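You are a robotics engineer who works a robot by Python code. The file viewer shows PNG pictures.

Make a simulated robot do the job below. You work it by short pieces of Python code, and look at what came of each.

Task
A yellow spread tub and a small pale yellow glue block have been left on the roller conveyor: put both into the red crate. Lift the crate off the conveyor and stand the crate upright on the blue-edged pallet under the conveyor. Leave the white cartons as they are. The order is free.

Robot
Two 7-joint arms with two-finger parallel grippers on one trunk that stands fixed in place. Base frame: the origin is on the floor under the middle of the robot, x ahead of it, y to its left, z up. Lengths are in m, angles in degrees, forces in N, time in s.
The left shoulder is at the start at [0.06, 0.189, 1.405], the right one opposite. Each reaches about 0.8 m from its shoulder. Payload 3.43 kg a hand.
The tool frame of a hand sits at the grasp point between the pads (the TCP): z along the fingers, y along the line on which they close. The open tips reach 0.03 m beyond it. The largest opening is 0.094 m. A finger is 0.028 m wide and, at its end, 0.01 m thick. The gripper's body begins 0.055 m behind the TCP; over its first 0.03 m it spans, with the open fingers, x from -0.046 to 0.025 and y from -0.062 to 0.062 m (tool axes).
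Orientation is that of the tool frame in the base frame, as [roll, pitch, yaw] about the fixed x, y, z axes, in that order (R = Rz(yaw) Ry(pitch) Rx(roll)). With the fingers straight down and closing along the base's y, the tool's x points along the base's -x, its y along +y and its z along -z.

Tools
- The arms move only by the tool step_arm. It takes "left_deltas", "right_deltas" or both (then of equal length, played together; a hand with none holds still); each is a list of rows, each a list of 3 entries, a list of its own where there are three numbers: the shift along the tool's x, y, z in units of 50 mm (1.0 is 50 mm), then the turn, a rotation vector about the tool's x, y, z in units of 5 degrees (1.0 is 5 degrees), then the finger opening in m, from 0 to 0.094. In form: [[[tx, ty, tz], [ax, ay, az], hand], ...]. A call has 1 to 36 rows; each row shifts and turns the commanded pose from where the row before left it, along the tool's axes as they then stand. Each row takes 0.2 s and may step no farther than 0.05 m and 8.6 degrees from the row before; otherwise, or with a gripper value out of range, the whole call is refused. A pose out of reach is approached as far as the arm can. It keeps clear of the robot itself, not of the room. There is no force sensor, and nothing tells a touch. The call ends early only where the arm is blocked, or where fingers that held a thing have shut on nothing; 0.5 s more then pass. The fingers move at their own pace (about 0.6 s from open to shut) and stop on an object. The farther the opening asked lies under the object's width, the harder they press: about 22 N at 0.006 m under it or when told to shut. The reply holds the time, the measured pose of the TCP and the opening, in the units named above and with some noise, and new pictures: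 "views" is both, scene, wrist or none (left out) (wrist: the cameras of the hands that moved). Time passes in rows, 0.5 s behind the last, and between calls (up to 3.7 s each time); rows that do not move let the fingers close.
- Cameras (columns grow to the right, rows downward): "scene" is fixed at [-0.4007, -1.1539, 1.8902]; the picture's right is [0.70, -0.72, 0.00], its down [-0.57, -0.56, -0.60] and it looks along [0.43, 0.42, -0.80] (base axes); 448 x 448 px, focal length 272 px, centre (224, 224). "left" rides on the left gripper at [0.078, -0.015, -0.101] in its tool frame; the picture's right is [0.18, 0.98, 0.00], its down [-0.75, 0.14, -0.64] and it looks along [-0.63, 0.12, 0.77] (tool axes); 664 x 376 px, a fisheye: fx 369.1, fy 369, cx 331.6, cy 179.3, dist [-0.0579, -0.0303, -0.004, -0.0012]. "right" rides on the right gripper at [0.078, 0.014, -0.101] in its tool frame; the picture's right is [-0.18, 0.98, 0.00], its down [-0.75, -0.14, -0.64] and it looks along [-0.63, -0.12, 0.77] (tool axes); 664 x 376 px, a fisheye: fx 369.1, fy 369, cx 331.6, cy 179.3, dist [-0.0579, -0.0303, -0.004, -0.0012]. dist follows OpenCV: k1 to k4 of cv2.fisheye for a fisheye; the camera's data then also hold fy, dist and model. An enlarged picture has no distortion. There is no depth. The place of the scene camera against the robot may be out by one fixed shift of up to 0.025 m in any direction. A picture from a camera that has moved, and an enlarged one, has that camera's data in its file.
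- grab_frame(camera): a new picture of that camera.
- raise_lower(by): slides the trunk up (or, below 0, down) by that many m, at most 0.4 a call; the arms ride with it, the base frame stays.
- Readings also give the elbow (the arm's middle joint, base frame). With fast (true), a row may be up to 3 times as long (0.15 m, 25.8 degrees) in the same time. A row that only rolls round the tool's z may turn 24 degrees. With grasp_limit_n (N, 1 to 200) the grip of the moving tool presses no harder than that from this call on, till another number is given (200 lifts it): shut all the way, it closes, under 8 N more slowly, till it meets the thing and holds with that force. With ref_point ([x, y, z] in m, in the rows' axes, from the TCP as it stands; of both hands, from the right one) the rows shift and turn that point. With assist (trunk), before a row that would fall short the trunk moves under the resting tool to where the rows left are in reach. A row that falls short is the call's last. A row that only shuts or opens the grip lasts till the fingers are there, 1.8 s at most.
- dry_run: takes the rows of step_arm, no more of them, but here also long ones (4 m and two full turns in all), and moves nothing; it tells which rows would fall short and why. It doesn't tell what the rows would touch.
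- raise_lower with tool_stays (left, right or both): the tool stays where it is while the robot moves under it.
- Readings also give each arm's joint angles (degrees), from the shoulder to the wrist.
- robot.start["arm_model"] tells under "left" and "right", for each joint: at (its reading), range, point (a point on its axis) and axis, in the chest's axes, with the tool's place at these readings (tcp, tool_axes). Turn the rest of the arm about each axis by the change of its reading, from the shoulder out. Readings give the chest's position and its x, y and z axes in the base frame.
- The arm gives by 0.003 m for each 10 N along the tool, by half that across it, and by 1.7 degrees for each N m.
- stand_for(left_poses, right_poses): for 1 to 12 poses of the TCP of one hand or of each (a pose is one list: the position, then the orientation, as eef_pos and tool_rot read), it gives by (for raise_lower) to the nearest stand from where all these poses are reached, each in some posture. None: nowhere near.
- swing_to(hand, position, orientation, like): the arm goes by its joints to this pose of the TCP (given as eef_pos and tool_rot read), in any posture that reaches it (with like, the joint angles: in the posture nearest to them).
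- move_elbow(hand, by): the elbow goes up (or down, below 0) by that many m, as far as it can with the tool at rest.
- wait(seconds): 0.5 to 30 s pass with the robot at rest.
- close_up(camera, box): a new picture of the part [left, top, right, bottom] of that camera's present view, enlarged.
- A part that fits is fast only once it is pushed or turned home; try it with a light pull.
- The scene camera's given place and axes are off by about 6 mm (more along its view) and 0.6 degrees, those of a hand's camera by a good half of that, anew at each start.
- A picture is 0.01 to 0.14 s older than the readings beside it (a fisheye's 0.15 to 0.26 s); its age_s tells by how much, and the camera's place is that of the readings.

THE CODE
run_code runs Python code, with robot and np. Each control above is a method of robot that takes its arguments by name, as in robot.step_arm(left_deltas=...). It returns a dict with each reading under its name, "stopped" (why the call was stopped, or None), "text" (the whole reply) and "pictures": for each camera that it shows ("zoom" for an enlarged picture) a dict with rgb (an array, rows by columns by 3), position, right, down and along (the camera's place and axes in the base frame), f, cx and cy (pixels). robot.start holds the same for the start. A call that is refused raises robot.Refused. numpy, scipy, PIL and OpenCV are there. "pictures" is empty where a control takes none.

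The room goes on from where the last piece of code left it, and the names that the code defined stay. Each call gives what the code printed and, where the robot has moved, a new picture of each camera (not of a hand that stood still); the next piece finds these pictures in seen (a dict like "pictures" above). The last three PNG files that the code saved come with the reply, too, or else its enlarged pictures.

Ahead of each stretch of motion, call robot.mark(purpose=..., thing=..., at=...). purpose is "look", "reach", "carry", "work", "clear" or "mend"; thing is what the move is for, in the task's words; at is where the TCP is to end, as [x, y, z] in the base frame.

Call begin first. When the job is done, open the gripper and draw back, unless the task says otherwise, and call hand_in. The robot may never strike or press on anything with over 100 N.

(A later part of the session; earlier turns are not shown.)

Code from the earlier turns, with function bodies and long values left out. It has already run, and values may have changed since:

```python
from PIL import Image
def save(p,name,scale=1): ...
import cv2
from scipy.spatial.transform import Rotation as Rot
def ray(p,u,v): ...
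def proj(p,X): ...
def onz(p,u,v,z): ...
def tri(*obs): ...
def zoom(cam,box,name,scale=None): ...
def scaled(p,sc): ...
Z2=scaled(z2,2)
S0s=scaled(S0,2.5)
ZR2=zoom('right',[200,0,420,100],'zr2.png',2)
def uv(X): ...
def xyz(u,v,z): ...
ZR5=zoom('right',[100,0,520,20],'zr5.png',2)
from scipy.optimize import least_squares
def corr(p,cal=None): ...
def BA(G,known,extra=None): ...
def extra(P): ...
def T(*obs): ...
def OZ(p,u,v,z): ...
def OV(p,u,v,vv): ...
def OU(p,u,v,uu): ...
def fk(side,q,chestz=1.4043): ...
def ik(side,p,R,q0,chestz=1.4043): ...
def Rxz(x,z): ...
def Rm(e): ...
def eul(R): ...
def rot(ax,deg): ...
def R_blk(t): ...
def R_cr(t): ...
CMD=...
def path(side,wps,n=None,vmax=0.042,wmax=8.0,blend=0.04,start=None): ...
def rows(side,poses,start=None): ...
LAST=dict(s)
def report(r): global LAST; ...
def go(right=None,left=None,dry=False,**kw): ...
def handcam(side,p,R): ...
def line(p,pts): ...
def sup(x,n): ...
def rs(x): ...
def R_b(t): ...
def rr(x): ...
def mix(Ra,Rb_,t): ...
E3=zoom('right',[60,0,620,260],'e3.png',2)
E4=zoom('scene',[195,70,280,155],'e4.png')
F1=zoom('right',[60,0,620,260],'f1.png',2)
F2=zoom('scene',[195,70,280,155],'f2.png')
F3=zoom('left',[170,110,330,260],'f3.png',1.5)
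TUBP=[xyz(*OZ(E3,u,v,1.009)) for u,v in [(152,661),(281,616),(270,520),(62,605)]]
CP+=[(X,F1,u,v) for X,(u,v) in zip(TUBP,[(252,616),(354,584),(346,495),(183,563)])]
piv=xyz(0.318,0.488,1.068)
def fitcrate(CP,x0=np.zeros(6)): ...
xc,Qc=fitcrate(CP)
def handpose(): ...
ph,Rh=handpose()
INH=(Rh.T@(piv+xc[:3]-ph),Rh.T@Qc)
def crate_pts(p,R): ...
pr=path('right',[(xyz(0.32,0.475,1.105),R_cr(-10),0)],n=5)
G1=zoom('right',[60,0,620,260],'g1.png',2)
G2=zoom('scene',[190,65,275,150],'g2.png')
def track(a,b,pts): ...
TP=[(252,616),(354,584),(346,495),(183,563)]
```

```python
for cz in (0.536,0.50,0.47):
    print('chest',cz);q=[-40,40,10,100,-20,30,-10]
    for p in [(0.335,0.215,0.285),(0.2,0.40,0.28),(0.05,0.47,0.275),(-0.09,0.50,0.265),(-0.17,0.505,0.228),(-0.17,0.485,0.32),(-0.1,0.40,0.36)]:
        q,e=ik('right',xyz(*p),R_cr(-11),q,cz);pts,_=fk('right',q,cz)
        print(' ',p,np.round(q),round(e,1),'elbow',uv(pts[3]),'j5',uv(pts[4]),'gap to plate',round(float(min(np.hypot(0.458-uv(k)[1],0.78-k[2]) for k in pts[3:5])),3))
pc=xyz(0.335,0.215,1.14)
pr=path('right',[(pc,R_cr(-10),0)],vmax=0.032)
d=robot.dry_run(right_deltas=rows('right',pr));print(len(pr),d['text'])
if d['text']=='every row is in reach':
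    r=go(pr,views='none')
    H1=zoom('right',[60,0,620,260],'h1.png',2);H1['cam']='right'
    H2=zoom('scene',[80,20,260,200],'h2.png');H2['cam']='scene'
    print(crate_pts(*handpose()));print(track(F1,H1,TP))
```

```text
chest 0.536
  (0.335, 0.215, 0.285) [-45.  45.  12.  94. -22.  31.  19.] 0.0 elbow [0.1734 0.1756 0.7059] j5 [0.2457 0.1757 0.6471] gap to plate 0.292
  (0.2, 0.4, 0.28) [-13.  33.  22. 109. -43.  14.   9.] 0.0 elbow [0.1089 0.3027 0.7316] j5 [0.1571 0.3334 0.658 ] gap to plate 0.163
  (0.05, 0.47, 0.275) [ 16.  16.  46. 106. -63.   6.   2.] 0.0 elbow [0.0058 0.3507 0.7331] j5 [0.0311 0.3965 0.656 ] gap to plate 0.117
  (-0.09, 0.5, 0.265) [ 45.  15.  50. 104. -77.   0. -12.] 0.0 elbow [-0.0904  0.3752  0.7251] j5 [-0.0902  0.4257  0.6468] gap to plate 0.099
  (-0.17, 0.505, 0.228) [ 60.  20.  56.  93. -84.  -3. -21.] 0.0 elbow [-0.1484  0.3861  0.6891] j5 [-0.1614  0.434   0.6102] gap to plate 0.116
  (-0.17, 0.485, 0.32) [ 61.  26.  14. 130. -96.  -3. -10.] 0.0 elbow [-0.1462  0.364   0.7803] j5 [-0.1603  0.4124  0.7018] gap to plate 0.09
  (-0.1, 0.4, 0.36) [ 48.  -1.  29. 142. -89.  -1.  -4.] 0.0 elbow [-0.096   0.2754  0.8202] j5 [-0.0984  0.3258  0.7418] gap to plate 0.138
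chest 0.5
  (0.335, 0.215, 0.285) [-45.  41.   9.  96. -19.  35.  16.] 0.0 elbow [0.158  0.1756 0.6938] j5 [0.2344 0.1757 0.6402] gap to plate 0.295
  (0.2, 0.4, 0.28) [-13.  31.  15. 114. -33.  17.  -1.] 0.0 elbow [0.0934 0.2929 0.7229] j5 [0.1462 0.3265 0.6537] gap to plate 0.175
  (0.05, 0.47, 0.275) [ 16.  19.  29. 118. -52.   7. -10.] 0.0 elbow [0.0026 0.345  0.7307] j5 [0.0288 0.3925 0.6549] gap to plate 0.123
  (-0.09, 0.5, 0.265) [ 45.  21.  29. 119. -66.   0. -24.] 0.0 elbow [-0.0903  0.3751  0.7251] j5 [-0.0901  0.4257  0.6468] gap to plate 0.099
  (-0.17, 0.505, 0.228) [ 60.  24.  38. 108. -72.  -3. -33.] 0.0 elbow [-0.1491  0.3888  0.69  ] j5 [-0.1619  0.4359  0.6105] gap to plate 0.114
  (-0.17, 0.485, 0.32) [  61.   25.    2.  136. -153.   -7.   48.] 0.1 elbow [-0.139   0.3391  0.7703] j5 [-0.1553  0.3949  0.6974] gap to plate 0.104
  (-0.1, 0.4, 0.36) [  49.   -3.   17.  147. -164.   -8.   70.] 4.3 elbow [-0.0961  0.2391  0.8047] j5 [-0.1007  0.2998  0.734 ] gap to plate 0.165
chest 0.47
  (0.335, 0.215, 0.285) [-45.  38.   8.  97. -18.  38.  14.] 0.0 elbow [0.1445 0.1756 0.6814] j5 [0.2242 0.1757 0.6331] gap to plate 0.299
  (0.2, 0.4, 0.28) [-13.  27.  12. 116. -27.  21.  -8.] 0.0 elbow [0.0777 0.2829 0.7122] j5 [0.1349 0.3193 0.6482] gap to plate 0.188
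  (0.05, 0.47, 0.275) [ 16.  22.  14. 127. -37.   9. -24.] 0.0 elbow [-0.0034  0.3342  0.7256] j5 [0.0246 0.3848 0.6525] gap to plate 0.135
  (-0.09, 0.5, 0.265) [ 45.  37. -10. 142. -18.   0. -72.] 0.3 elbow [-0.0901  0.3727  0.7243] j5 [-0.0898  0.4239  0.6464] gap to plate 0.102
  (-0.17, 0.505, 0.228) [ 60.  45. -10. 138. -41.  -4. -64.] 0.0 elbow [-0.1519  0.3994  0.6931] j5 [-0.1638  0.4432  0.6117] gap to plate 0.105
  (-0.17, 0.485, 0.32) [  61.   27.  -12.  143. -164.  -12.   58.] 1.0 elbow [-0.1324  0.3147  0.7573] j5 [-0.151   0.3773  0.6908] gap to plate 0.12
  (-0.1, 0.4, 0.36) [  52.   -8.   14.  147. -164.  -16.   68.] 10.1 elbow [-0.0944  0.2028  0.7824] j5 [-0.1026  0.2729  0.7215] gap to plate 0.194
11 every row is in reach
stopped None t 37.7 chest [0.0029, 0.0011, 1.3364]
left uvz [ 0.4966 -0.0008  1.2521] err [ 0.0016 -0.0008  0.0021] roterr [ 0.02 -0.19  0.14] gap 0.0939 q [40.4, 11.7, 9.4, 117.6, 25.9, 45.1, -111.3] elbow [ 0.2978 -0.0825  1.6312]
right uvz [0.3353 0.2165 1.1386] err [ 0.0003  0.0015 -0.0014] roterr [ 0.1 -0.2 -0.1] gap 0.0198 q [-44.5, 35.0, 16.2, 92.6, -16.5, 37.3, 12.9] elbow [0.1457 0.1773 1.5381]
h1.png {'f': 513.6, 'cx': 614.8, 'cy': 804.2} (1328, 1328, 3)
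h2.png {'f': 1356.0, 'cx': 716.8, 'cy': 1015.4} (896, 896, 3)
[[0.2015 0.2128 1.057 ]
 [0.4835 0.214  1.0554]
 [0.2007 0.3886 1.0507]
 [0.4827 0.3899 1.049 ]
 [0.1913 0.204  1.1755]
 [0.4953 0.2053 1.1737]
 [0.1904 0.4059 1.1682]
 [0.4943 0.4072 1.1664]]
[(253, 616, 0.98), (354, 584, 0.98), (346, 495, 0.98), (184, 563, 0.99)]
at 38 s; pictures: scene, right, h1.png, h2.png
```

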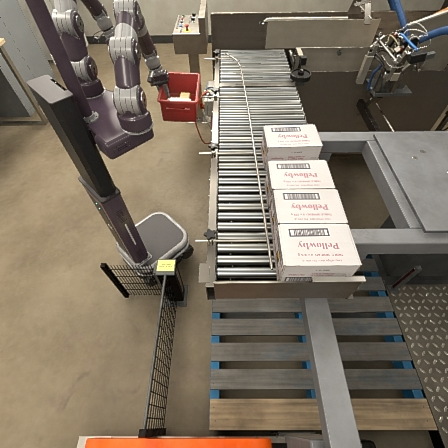

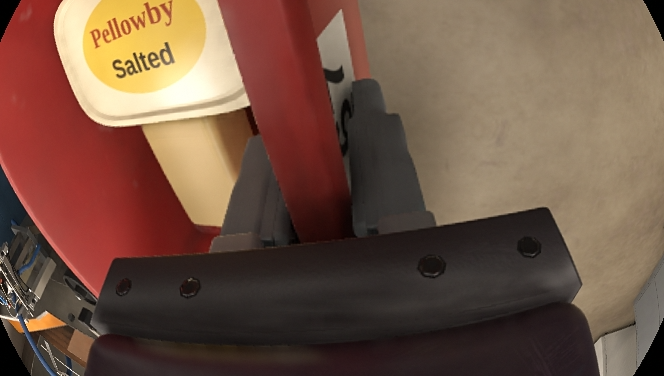

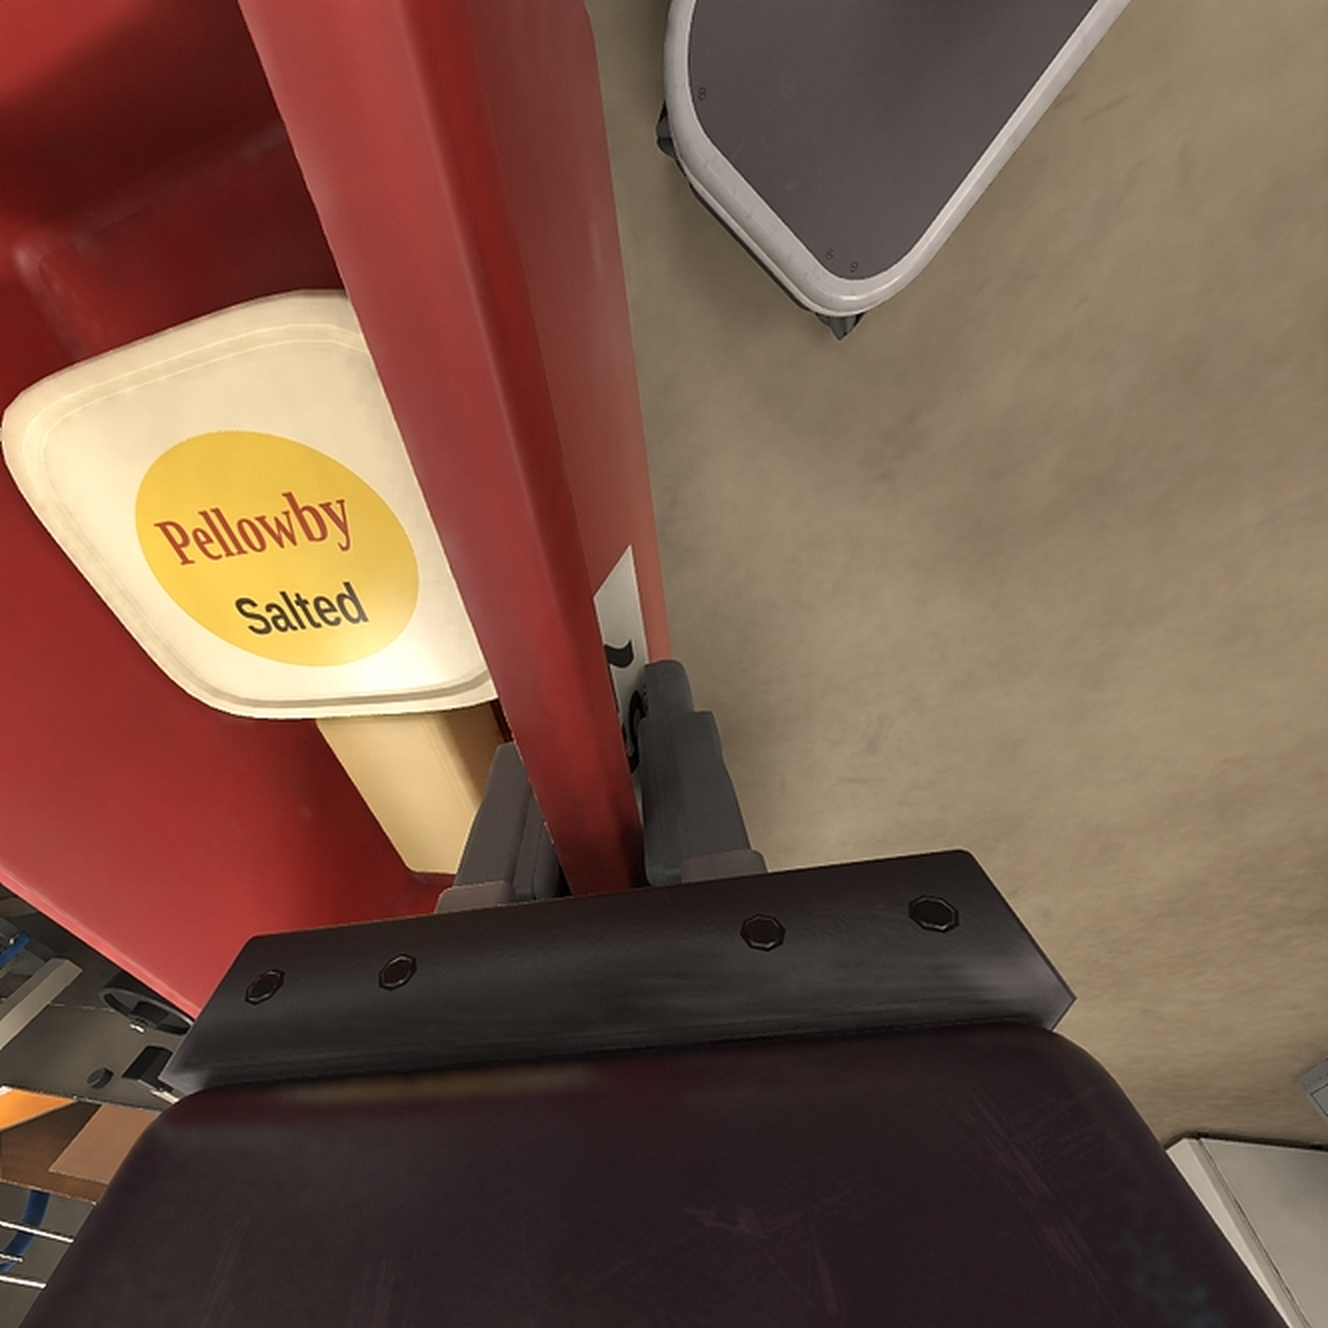

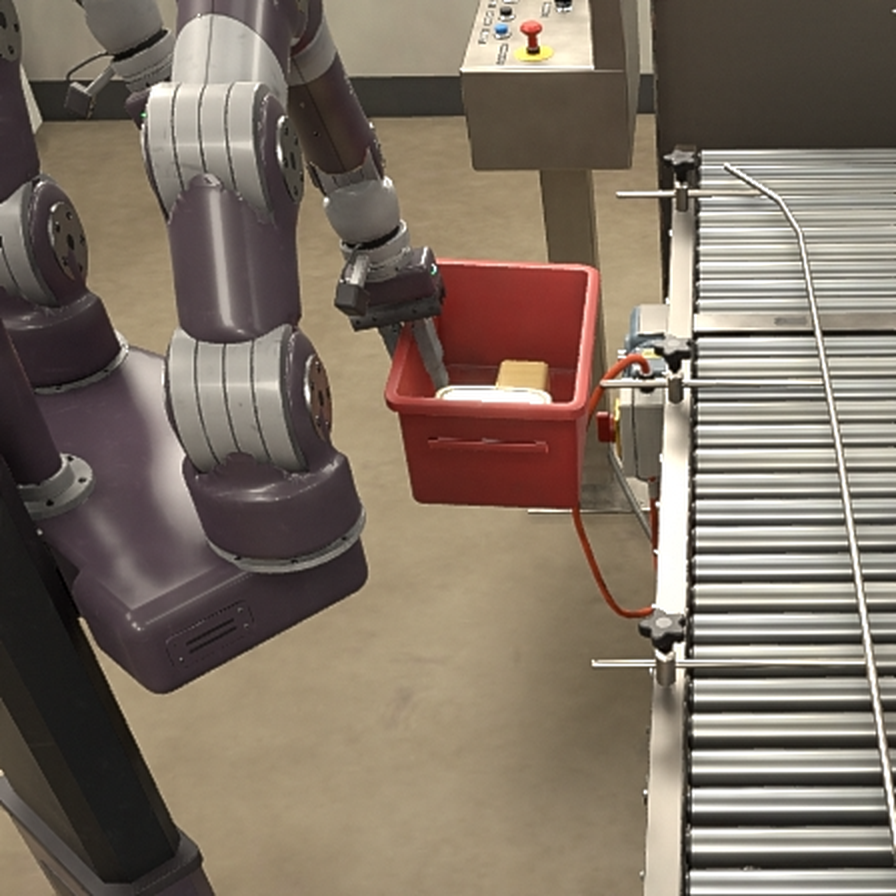

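```python
def trunk(by):
    r=robot.raise_lower(by=by)
    for sd in CMD: CMD[sd][0]=CMD[sd][0]+[0,0,by]
    report(r);return r
r=trunk(-0.4)
I1=zoom('right',[60,0,620,260],'i1.png',2);I1['cam']='right'
print(crate_pts(*handpose()));print(track(F1,I1,TP))
I2=zoom('left',[0,0,664,100],'i2.png',2);I2['cam']='left'
I3=zoom('scene',[60,60,300,300],'i3.png');I3['cam']='scene'
I4=zoom('left',[40,60,260,260],'i4.png',2);I4['cam']='left'
```

```text
stopped None t 44.4 chest [0.0017, 0.0007, 0.9368]
left uvz [ 0.4963 -0.0015  0.8532] err [ 0.0013 -0.0015  0.0032] roterr [ 0.02 -0.19  0.14] gap 0.0939 q [40.4, 11.1, 10.3, 116.9, 25.7, 45.5, -110.9] elbow [ 0.2947 -0.0819  1.227 ]
right uvz [0.333  0.2148 0.7389] err [-0.002  -0.0002 -0.0011] roterr [ 0.2 -0.1 -0.1] gap 0.0198 q [-44.5, 35.4, 14.9, 93.6, -16.4, 37.1, 12.9] elbow [0.1442 0.1776 1.1407]
i1.png {'f': 513.6, 'cx': 614.8, 'cy': 804.2} (1328, 1328, 3)
[[0.1994 0.2109 0.6571]
 [0.4814 0.2121 0.6559]
 [0.1986 0.3868 0.6504]
 [0.4806 0.388  0.6493]
 [0.1889 0.2024 0.7756]
 [0.4929 0.2037 0.7743]
 [0.188  0.4042 0.7679]
 [0.492  0.4055 0.7666]]
[(253, 616, 0.97), (354, 584, 0.99), (346, 495, 0.97), (184, 563, 0.98)]
i2.png {'f': 309.6, 'cx': 663.6, 'cy': 663.6} (1328, 1328, 3)
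i3.png {'f': 1017.0, 'cx': 612.2, 'cy': 612.2} (896, 896, 3)
i4.png {'f': 1297.4, 'cx': 1583.4, 'cy': 779.8} (1328, 1328, 3)
at 44 s; pictures: scene, right, left, i2.png, i3.png, i4.png
```

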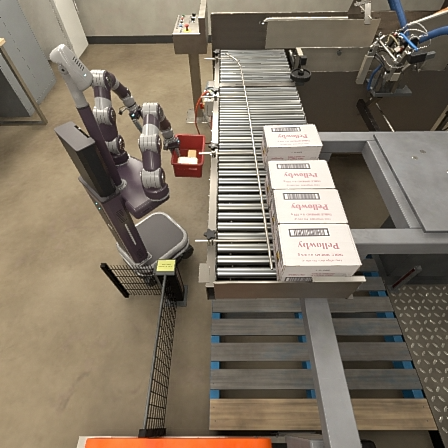

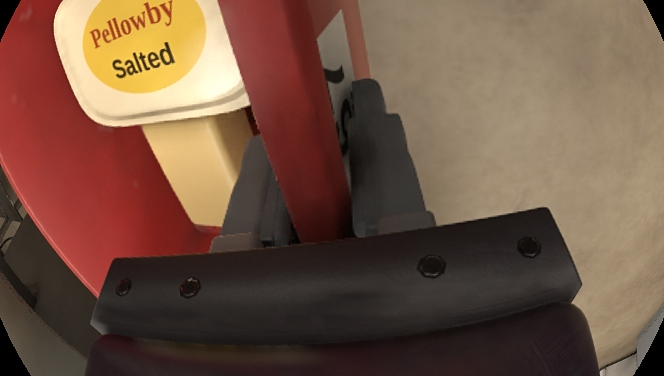

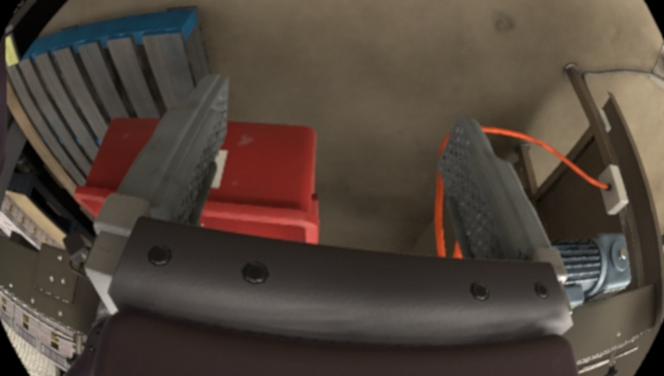

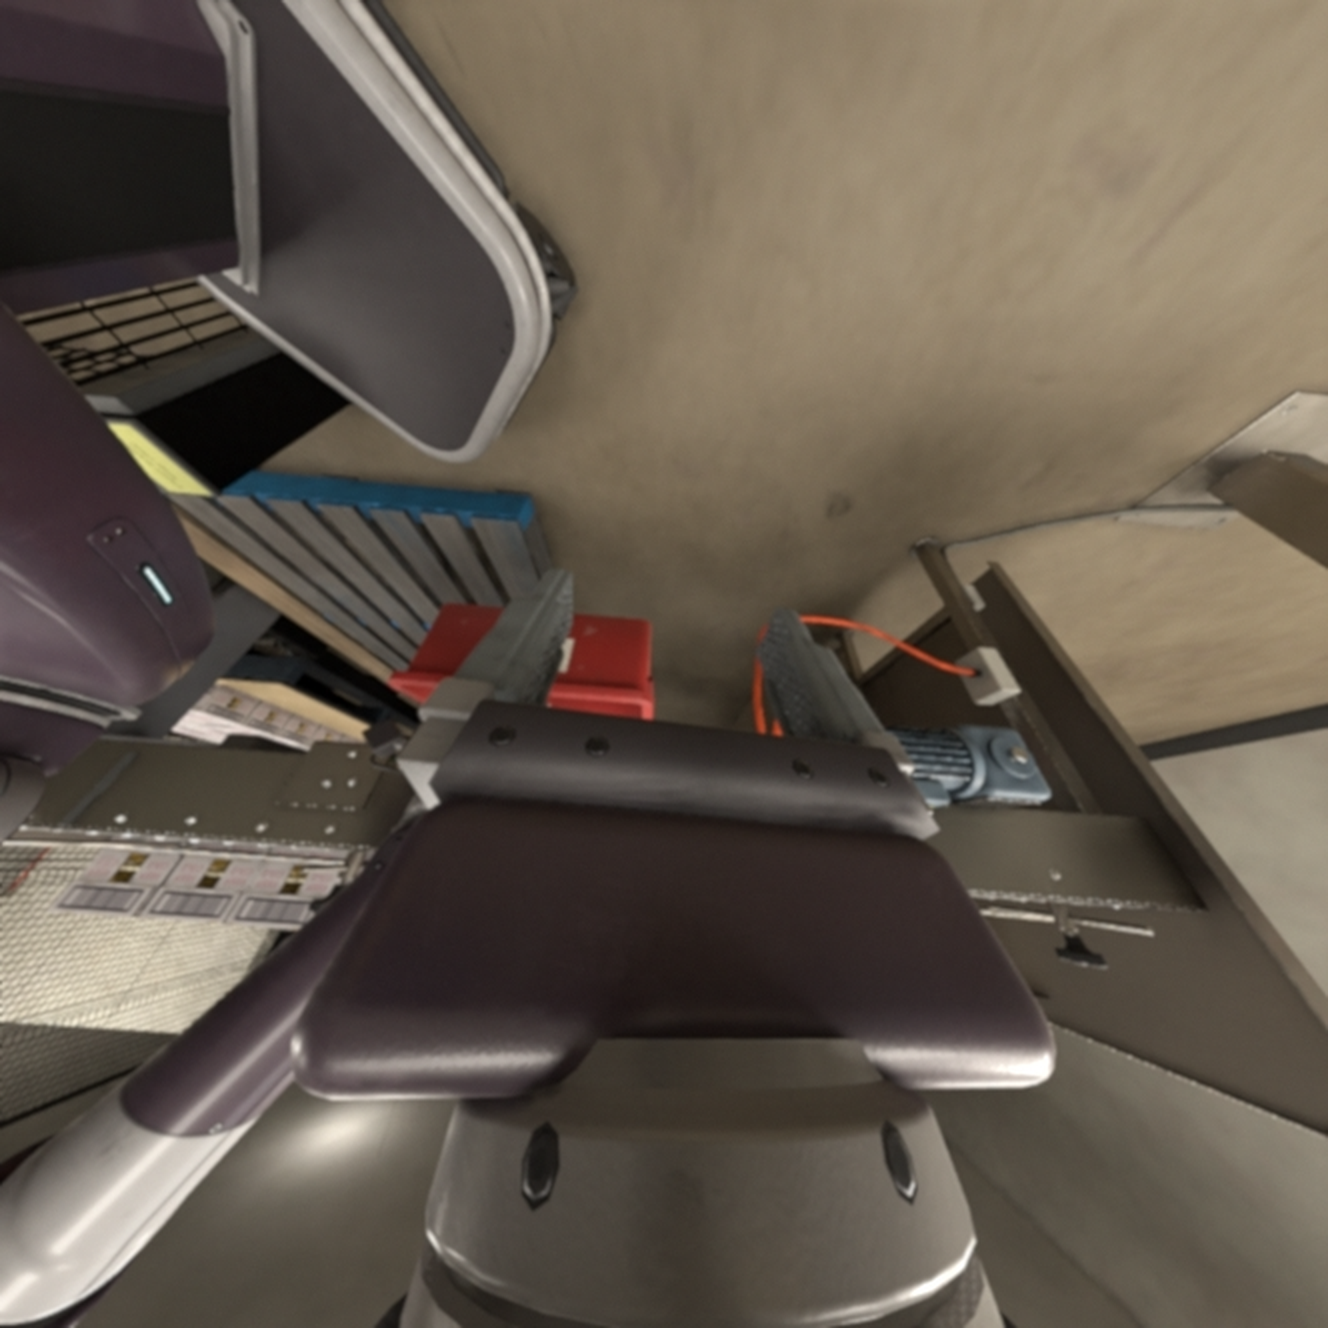

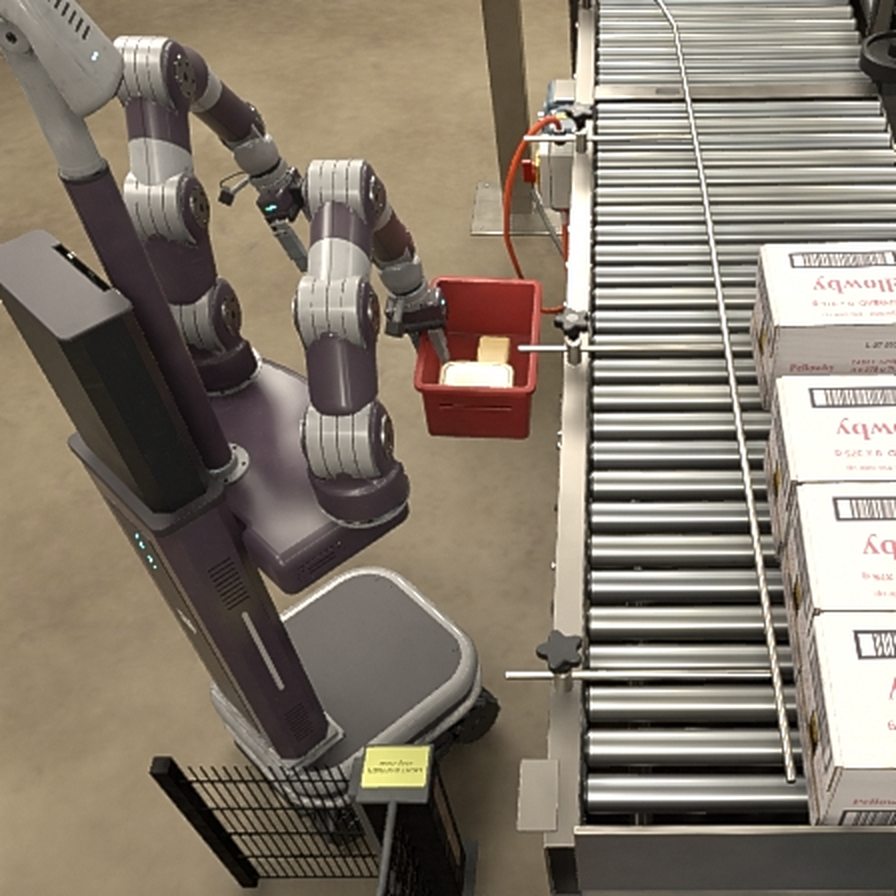

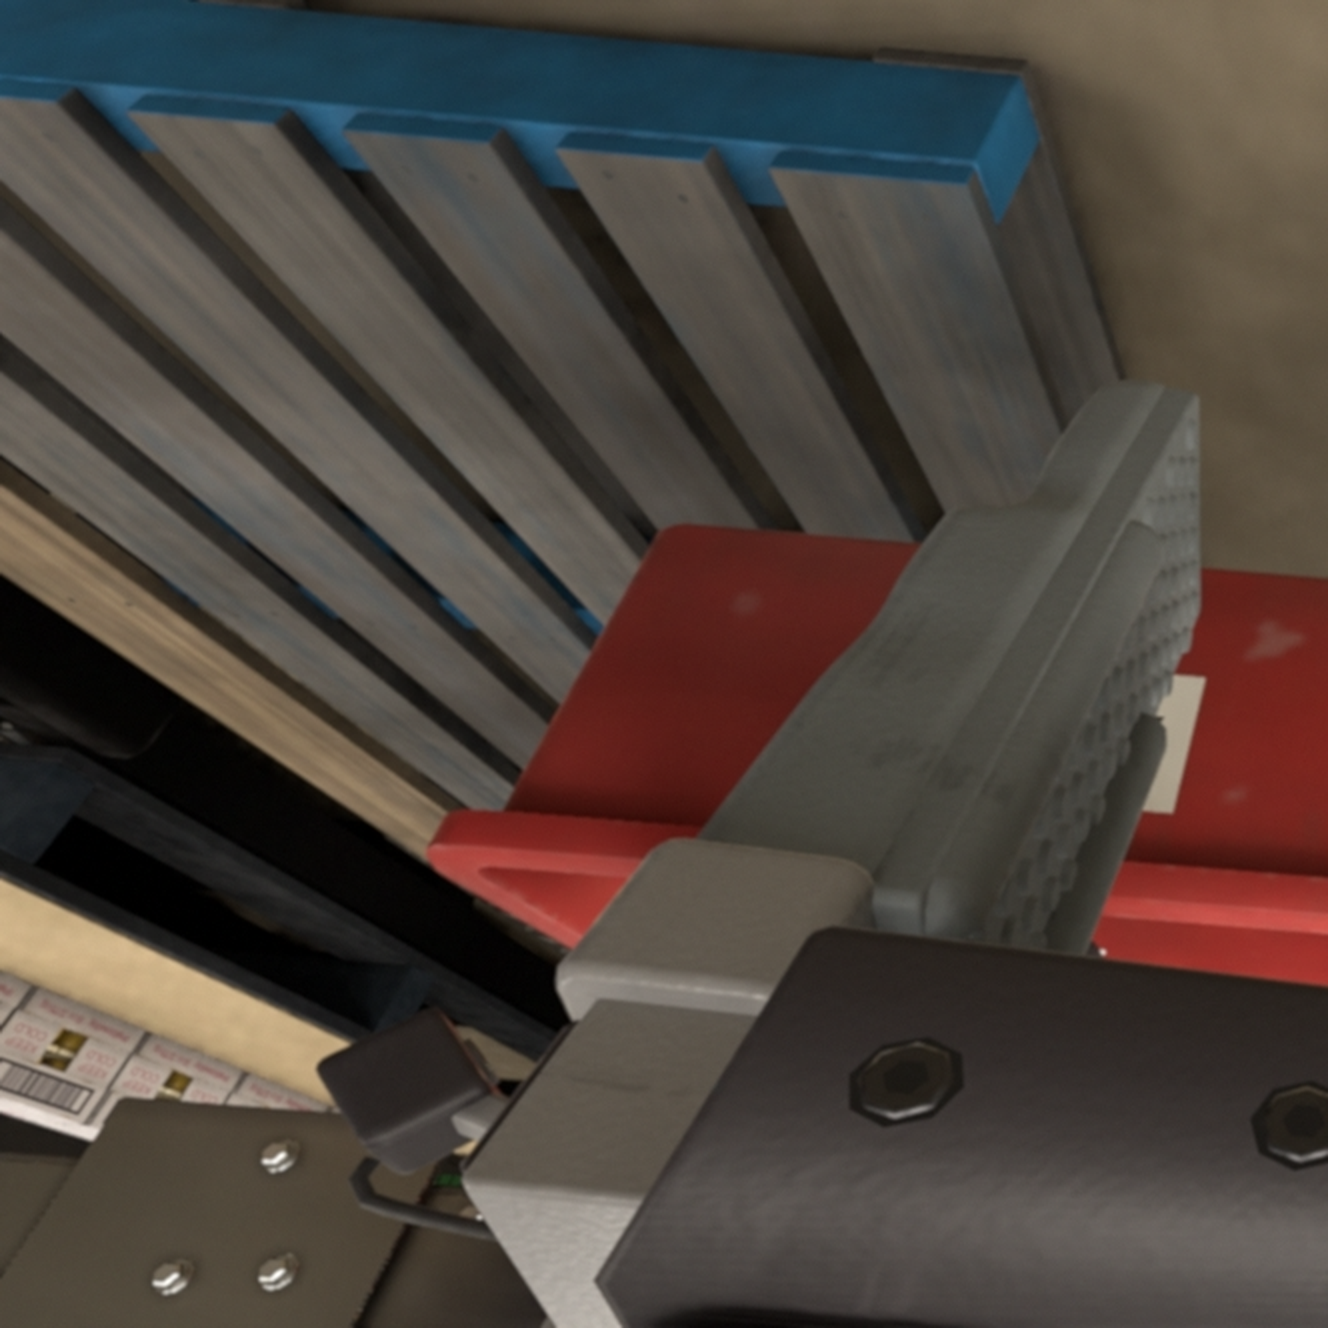

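```python
for n,a,b in [('s1a',(968,185),(804,587)),('s1b',(769,167),(716,519)),('s2a',(703,161),(682,490)),('s2b',(557,150),(609,430)),('s3a',(489,142),(572,398)),('s3b',(343,130),(492,333)),('nail',(682,198),(650,498))]:
    print(n,T((I4,*a),(ZR5,*b)),OZ(I4,*a,0.144))
print('plate',T((I4,120,1101),(ZR2,500,137)),OV(I4,120,1101,0.458),'frame',OV(I4,10,1155,0.46))
r=trunk(-0.4)
J1=zoom('right',[60,0,620,260],'j1.png',2);J1['cam']='right'
print(crate_pts(*handpose()));print(track(F1,J1,TP))
J2=zoom('left',[0,0,664,100],'j2.png',2);J2['cam']='left'
J3=zoom('scene',[80,130,260,310],'j3.png');J3['cam']='scene'
J4=zoom('left',[20,90,240,310],'j4.png',2);J4['cam']='left'
```

```text
s1a (array([0.0509, 0.4501, 0.1433]), [0.0, 0.0]) [0.0513 0.4496 0.144 ]
s1b (array([-0.0788,  0.4504,  0.1463]), [0.0038, 0.0038]) [-0.0828  0.4491  0.144 ]
s2a (array([-0.1256,  0.4507,  0.1441]), [0.0024, 0.0024]) [-0.1272  0.4489  0.144 ]
s2b (array([-0.2216,  0.4501,  0.1471]), [0.0027, 0.0027]) [-0.2262  0.4502  0.144 ]
s3a (array([-0.2684,  0.4494,  0.1452]), [0.0021, 0.0021]) [-0.2709  0.4486  0.144 ]
s3b (array([-0.363 ,  0.4488,  0.1478]), [0.0031, 0.0031]) [-0.3693  0.4491  0.144 ]
nail (array([-0.1529,  0.478 ,  0.1481]), [0.0023, 0.0023]) [-0.1577  0.4793  0.144 ]
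plate (array([-0.1012,  0.4589,  0.788 ]), [0.0009, 0.0009]) [-0.1015  0.458   0.7879] frame [-0.132   0.46    0.8125]
stopped None t 51.4 chest [0.0015, 0.0008, 0.5366]
left uvz [ 0.4946 -0.0019  0.4531] err [-0.0004 -0.0019  0.0031] roterr [ 0.01 -0.09  0.17] gap 0.0939 q [40.4, 11.5, 9.9, 117.1, 25.9, 45.2, -111.2] elbow [ 0.2966 -0.0839  0.8289]
right uvz [0.3335 0.2146 0.3388] err [-0.0015 -0.0004 -0.0012] roterr [ 0.1 -0.2 -0.1] gap 0.0198 q [-44.5, 35.0, 16.1, 92.8, -16.6, 37.3, 13.0] elbow [0.1474 0.177  0.7396]
j1.png {'f': 513.6, 'cx': 614.8, 'cy': 804.2} (1328, 1328, 3)
[[0.1998 0.2109 0.2572]
 [0.4818 0.2121 0.2556]
 [0.199  0.3867 0.2509]
 [0.481  0.388  0.2492]
 [0.1895 0.2021 0.3757]
 [0.4935 0.2034 0.3739]
 [0.1886 0.4039 0.3684]
 [0.4926 0.4053 0.3666]]
[(253, 616, 0.97), (354, 584, 0.99), (346, 495, 0.99), (184, 563, 0.98)]
j2.png {'f': 309.6, 'cx': 663.6, 'cy': 663.6} (1328, 1328, 3)
j3.png {'f': 1356.0, 'cx': 716.8, 'cy': 468.0} (896, 896, 3)
j4.png {'f': 1082.0, 'cx': 1603.2, 'cy': 538.8} (1328, 1328, 3)
at 51 s; pictures: scene, right, left, j2.png, j3.png, j4.png
```

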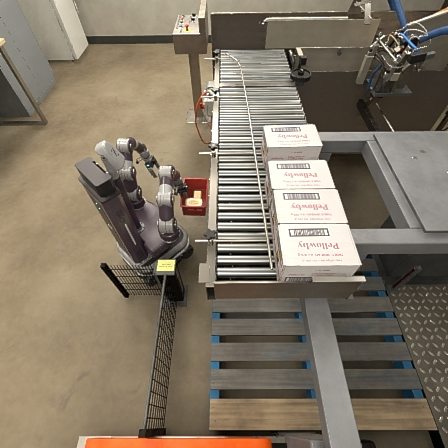

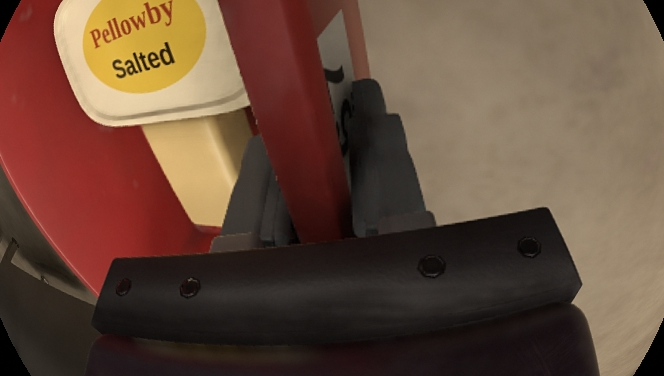

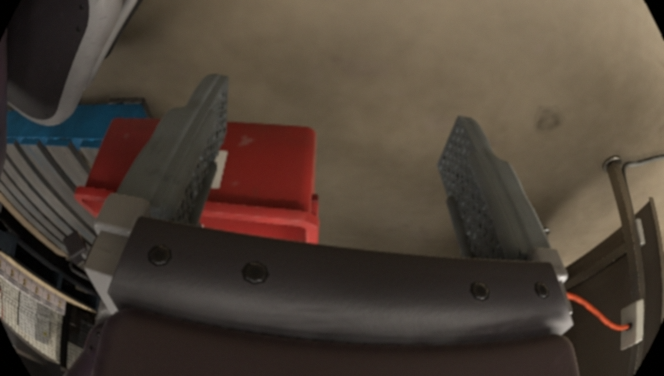

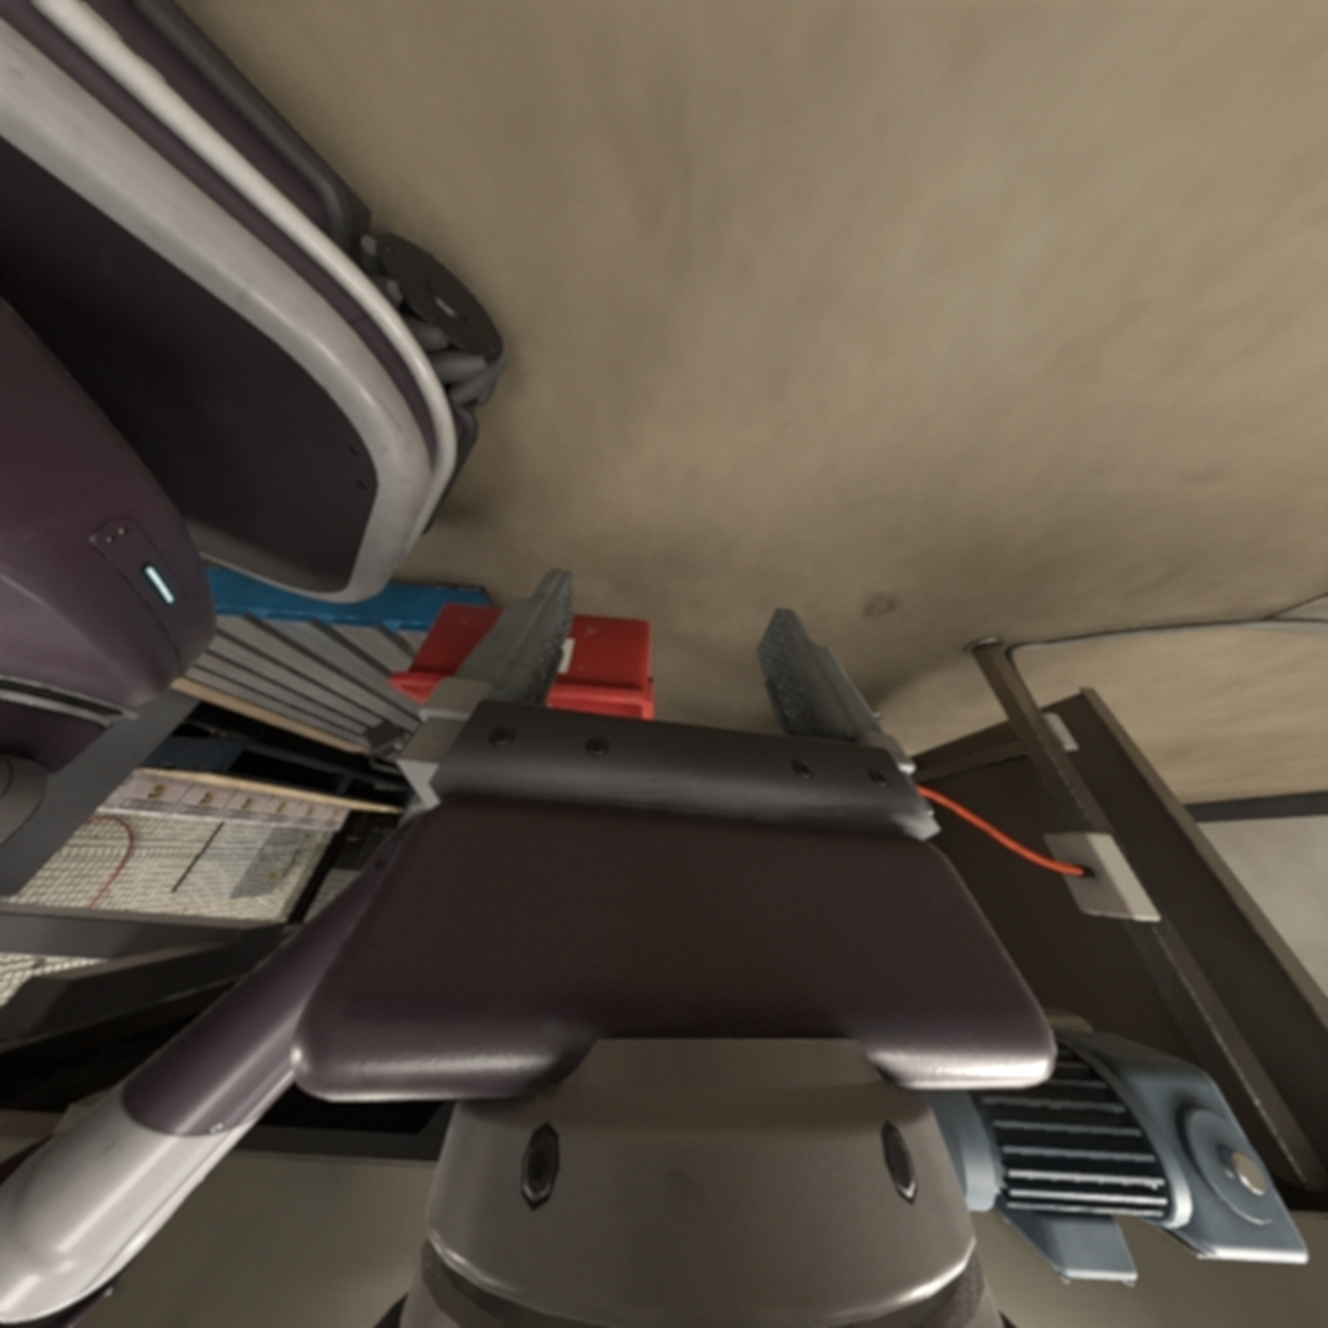

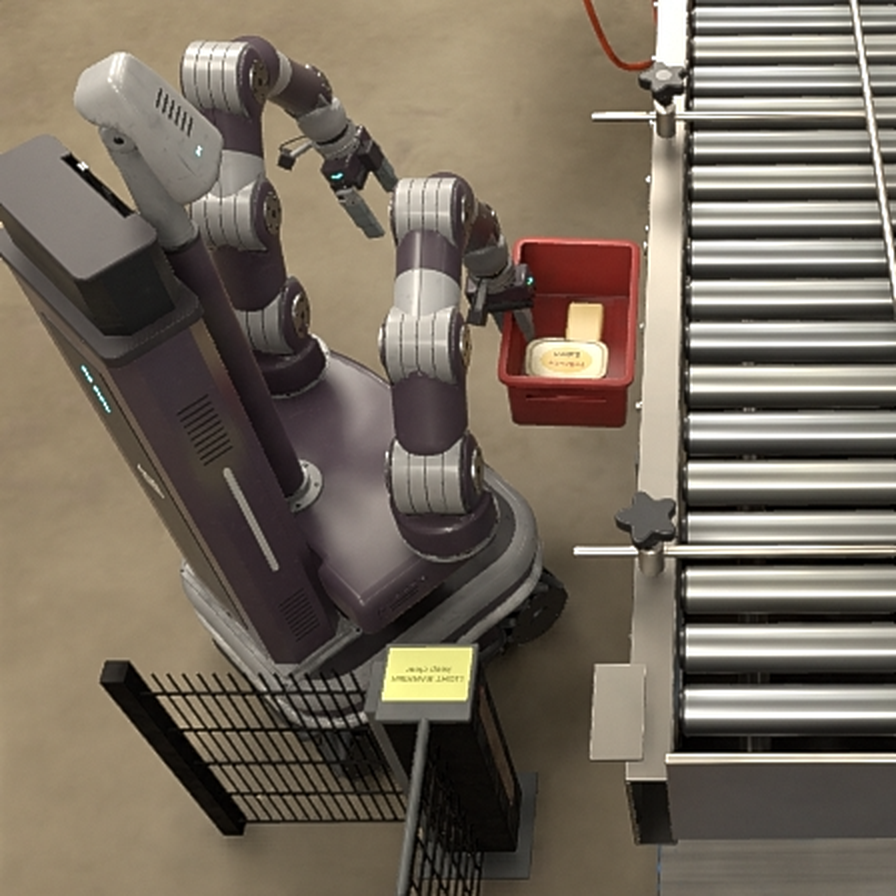

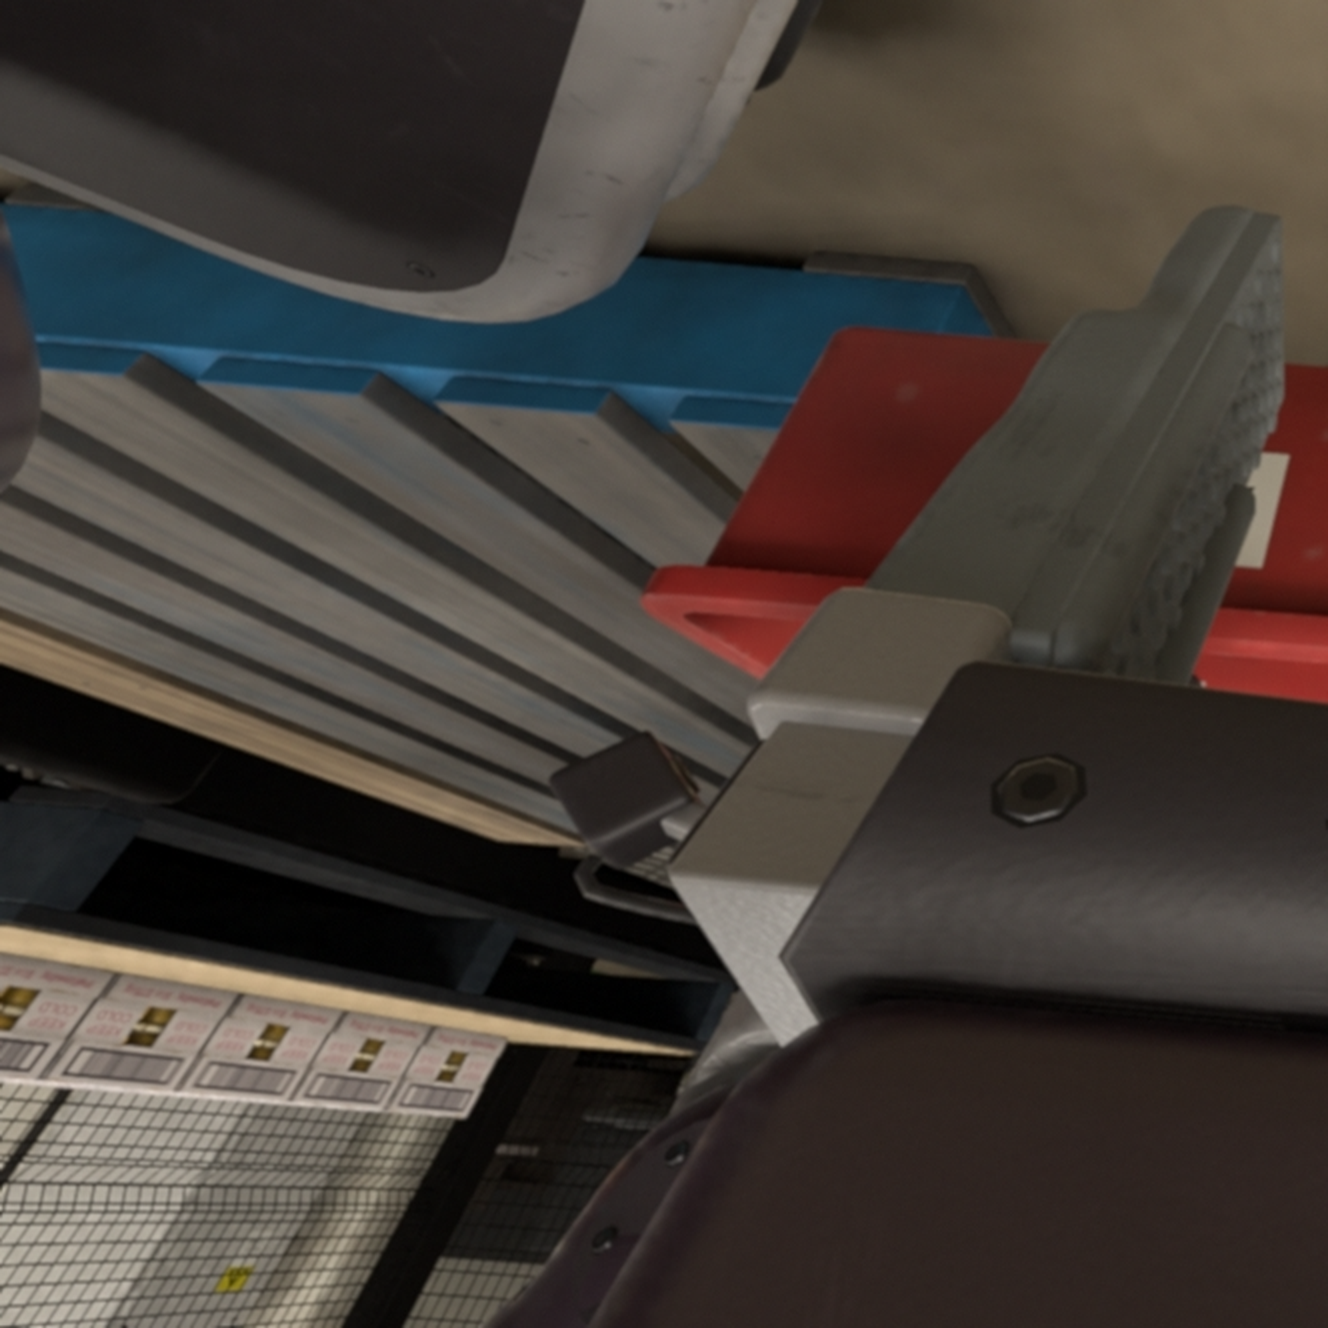

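```python
def plane_line(p,pts,ax):
    q=corr(p);o=uv(np.array(q['position']));i=[1,2] if ax=='u' else [0,2]
    ds=[uv(ray(q,u,v)[1])[i] for u,v in pts];ds=[d/np.linalg.norm(d) for d in ds]
    return o[i],np.mean(ds,0),np.degrees(np.ptp([np.arctan2(d[1],d[0]) for d in ds]))
def meet(a,b):
    t=np.linalg.solve(np.array([a[1],-b[1]]).T,b[0]-a[0]);return a[0]+a[1]*t[0],round(a[2],2),round(b[2],2)
print('u-beam top',meet(plane_line(Z2,[(508,281),(605,896)],'u'),plane_line(J2,[(0,954),(95,958)],'u')))
print('u-beam bottom',meet(plane_line(Z2,[(490,281),(590,896)],'u'),plane_line(J2,[(0,915),(280,930)],'u')))
print('v-beam far top',OZ(S0s,885,573,0.70),OZ(S0s,885,573,0.76),'near top',OZ(S0s,895,610,0.76))
print('v-beam2',OZ(S0s,810,333,0.76),OZ(S0s,810,352,0.76))
for pts in ([(0,1040),(250,972)],[(40,980),(260,940)],[(0,1075),(200,1012)]):
    l=plane_line(J2,pts,'v');print(l,[l[0]+l[1]*(uu-l[0][0])/l[1][0] for uu in (-0.28,-0.38)])
J5=zoom('left',[30,290,130,376],'j5.png',2);J5['cam']='left'
im=(255*(J5['rgb']/255.)**0.5).astype(np.uint8);Image.fromarray(im).save('j5.png')
im=(255*(J2['rgb'][800:1250,0:450]/255.)**0.45).astype(np.uint8);Image.fromarray(im).resize((1125,1125),Image.LANCZOS).save('j2b.png')
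for n,a,b in [('s1b',(669,421),(716,519)),('s2a',(596,414),(682,490)),('s2b',(437,401),(609,430)),('s3a',(361,394),(572,398)),('s3b',(196,381),(492,333)),('nail',(582,441),(650,498))]:
    print(n,T((J4,*a),(ZR5,*b)),OV(J4,*a,0.449))
```

```text
u-beam top (array([0.8551, 0.7893]), np.float64(0.59), np.float64(0.27))
u-beam bottom (array([0.8578, 0.7258]), np.float64(0.26), np.float64(0.64))
v-beam far top [-0.2563  1.2231  0.7   ] [-0.2987  1.1885  0.76  ] near top [-0.3871  1.1825  0.76  ]
v-beam2 [0.5044 1.2151 0.76  ] [0.4213 1.1966 0.76  ]
(array([0.4912, 0.5197]), array([-0.9516,  0.3073]), np.float64(0.41716362626322934)) [array([-0.28  ,  0.7687]), array([-0.38 ,  0.801])]
(array([0.4912, 0.5197]), array([-0.9693,  0.2457]), np.float64(0.6574718543557739)) [array([-0.28  ,  0.7151]), array([-0.38  ,  0.7405])]
(array([0.4912, 0.5197]), array([-0.9369,  0.3494]), np.float64(0.5201881722345407)) [array([-0.28  ,  0.8073]), array([-0.38  ,  0.8446])]
j5.png {'f': 744.2, 'cx': 1595.6, 'cy': -268.2} (1328, 1328, 3)
s1b (array([-0.0782,  0.4511,  0.1478]), [0.0029, 0.0029]) [-0.0802  0.449   0.1476]
s2a (array([-0.125 ,  0.4511,  0.1465]), [0.0017, 0.0017]) [-0.1251  0.449   0.147 ]
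s2b (array([-0.2211,  0.4507,  0.1471]), [0.0018, 0.0018]) [-0.2219  0.449   0.1474]
s3a (array([-0.2676,  0.4499,  0.1469]), [0.0012, 0.0012]) [-0.2684  0.449   0.1469]
s3b (array([-0.3625,  0.4488,  0.1492]), [0.0029, 0.0029]) [-0.3682  0.449   0.1476]
nail (array([-0.1524,  0.4784,  0.1495]), [0.0016, 0.0016]) [-0.1221  0.449   0.1674]
at 51 s; pictures: j5.png, j2b.png
```

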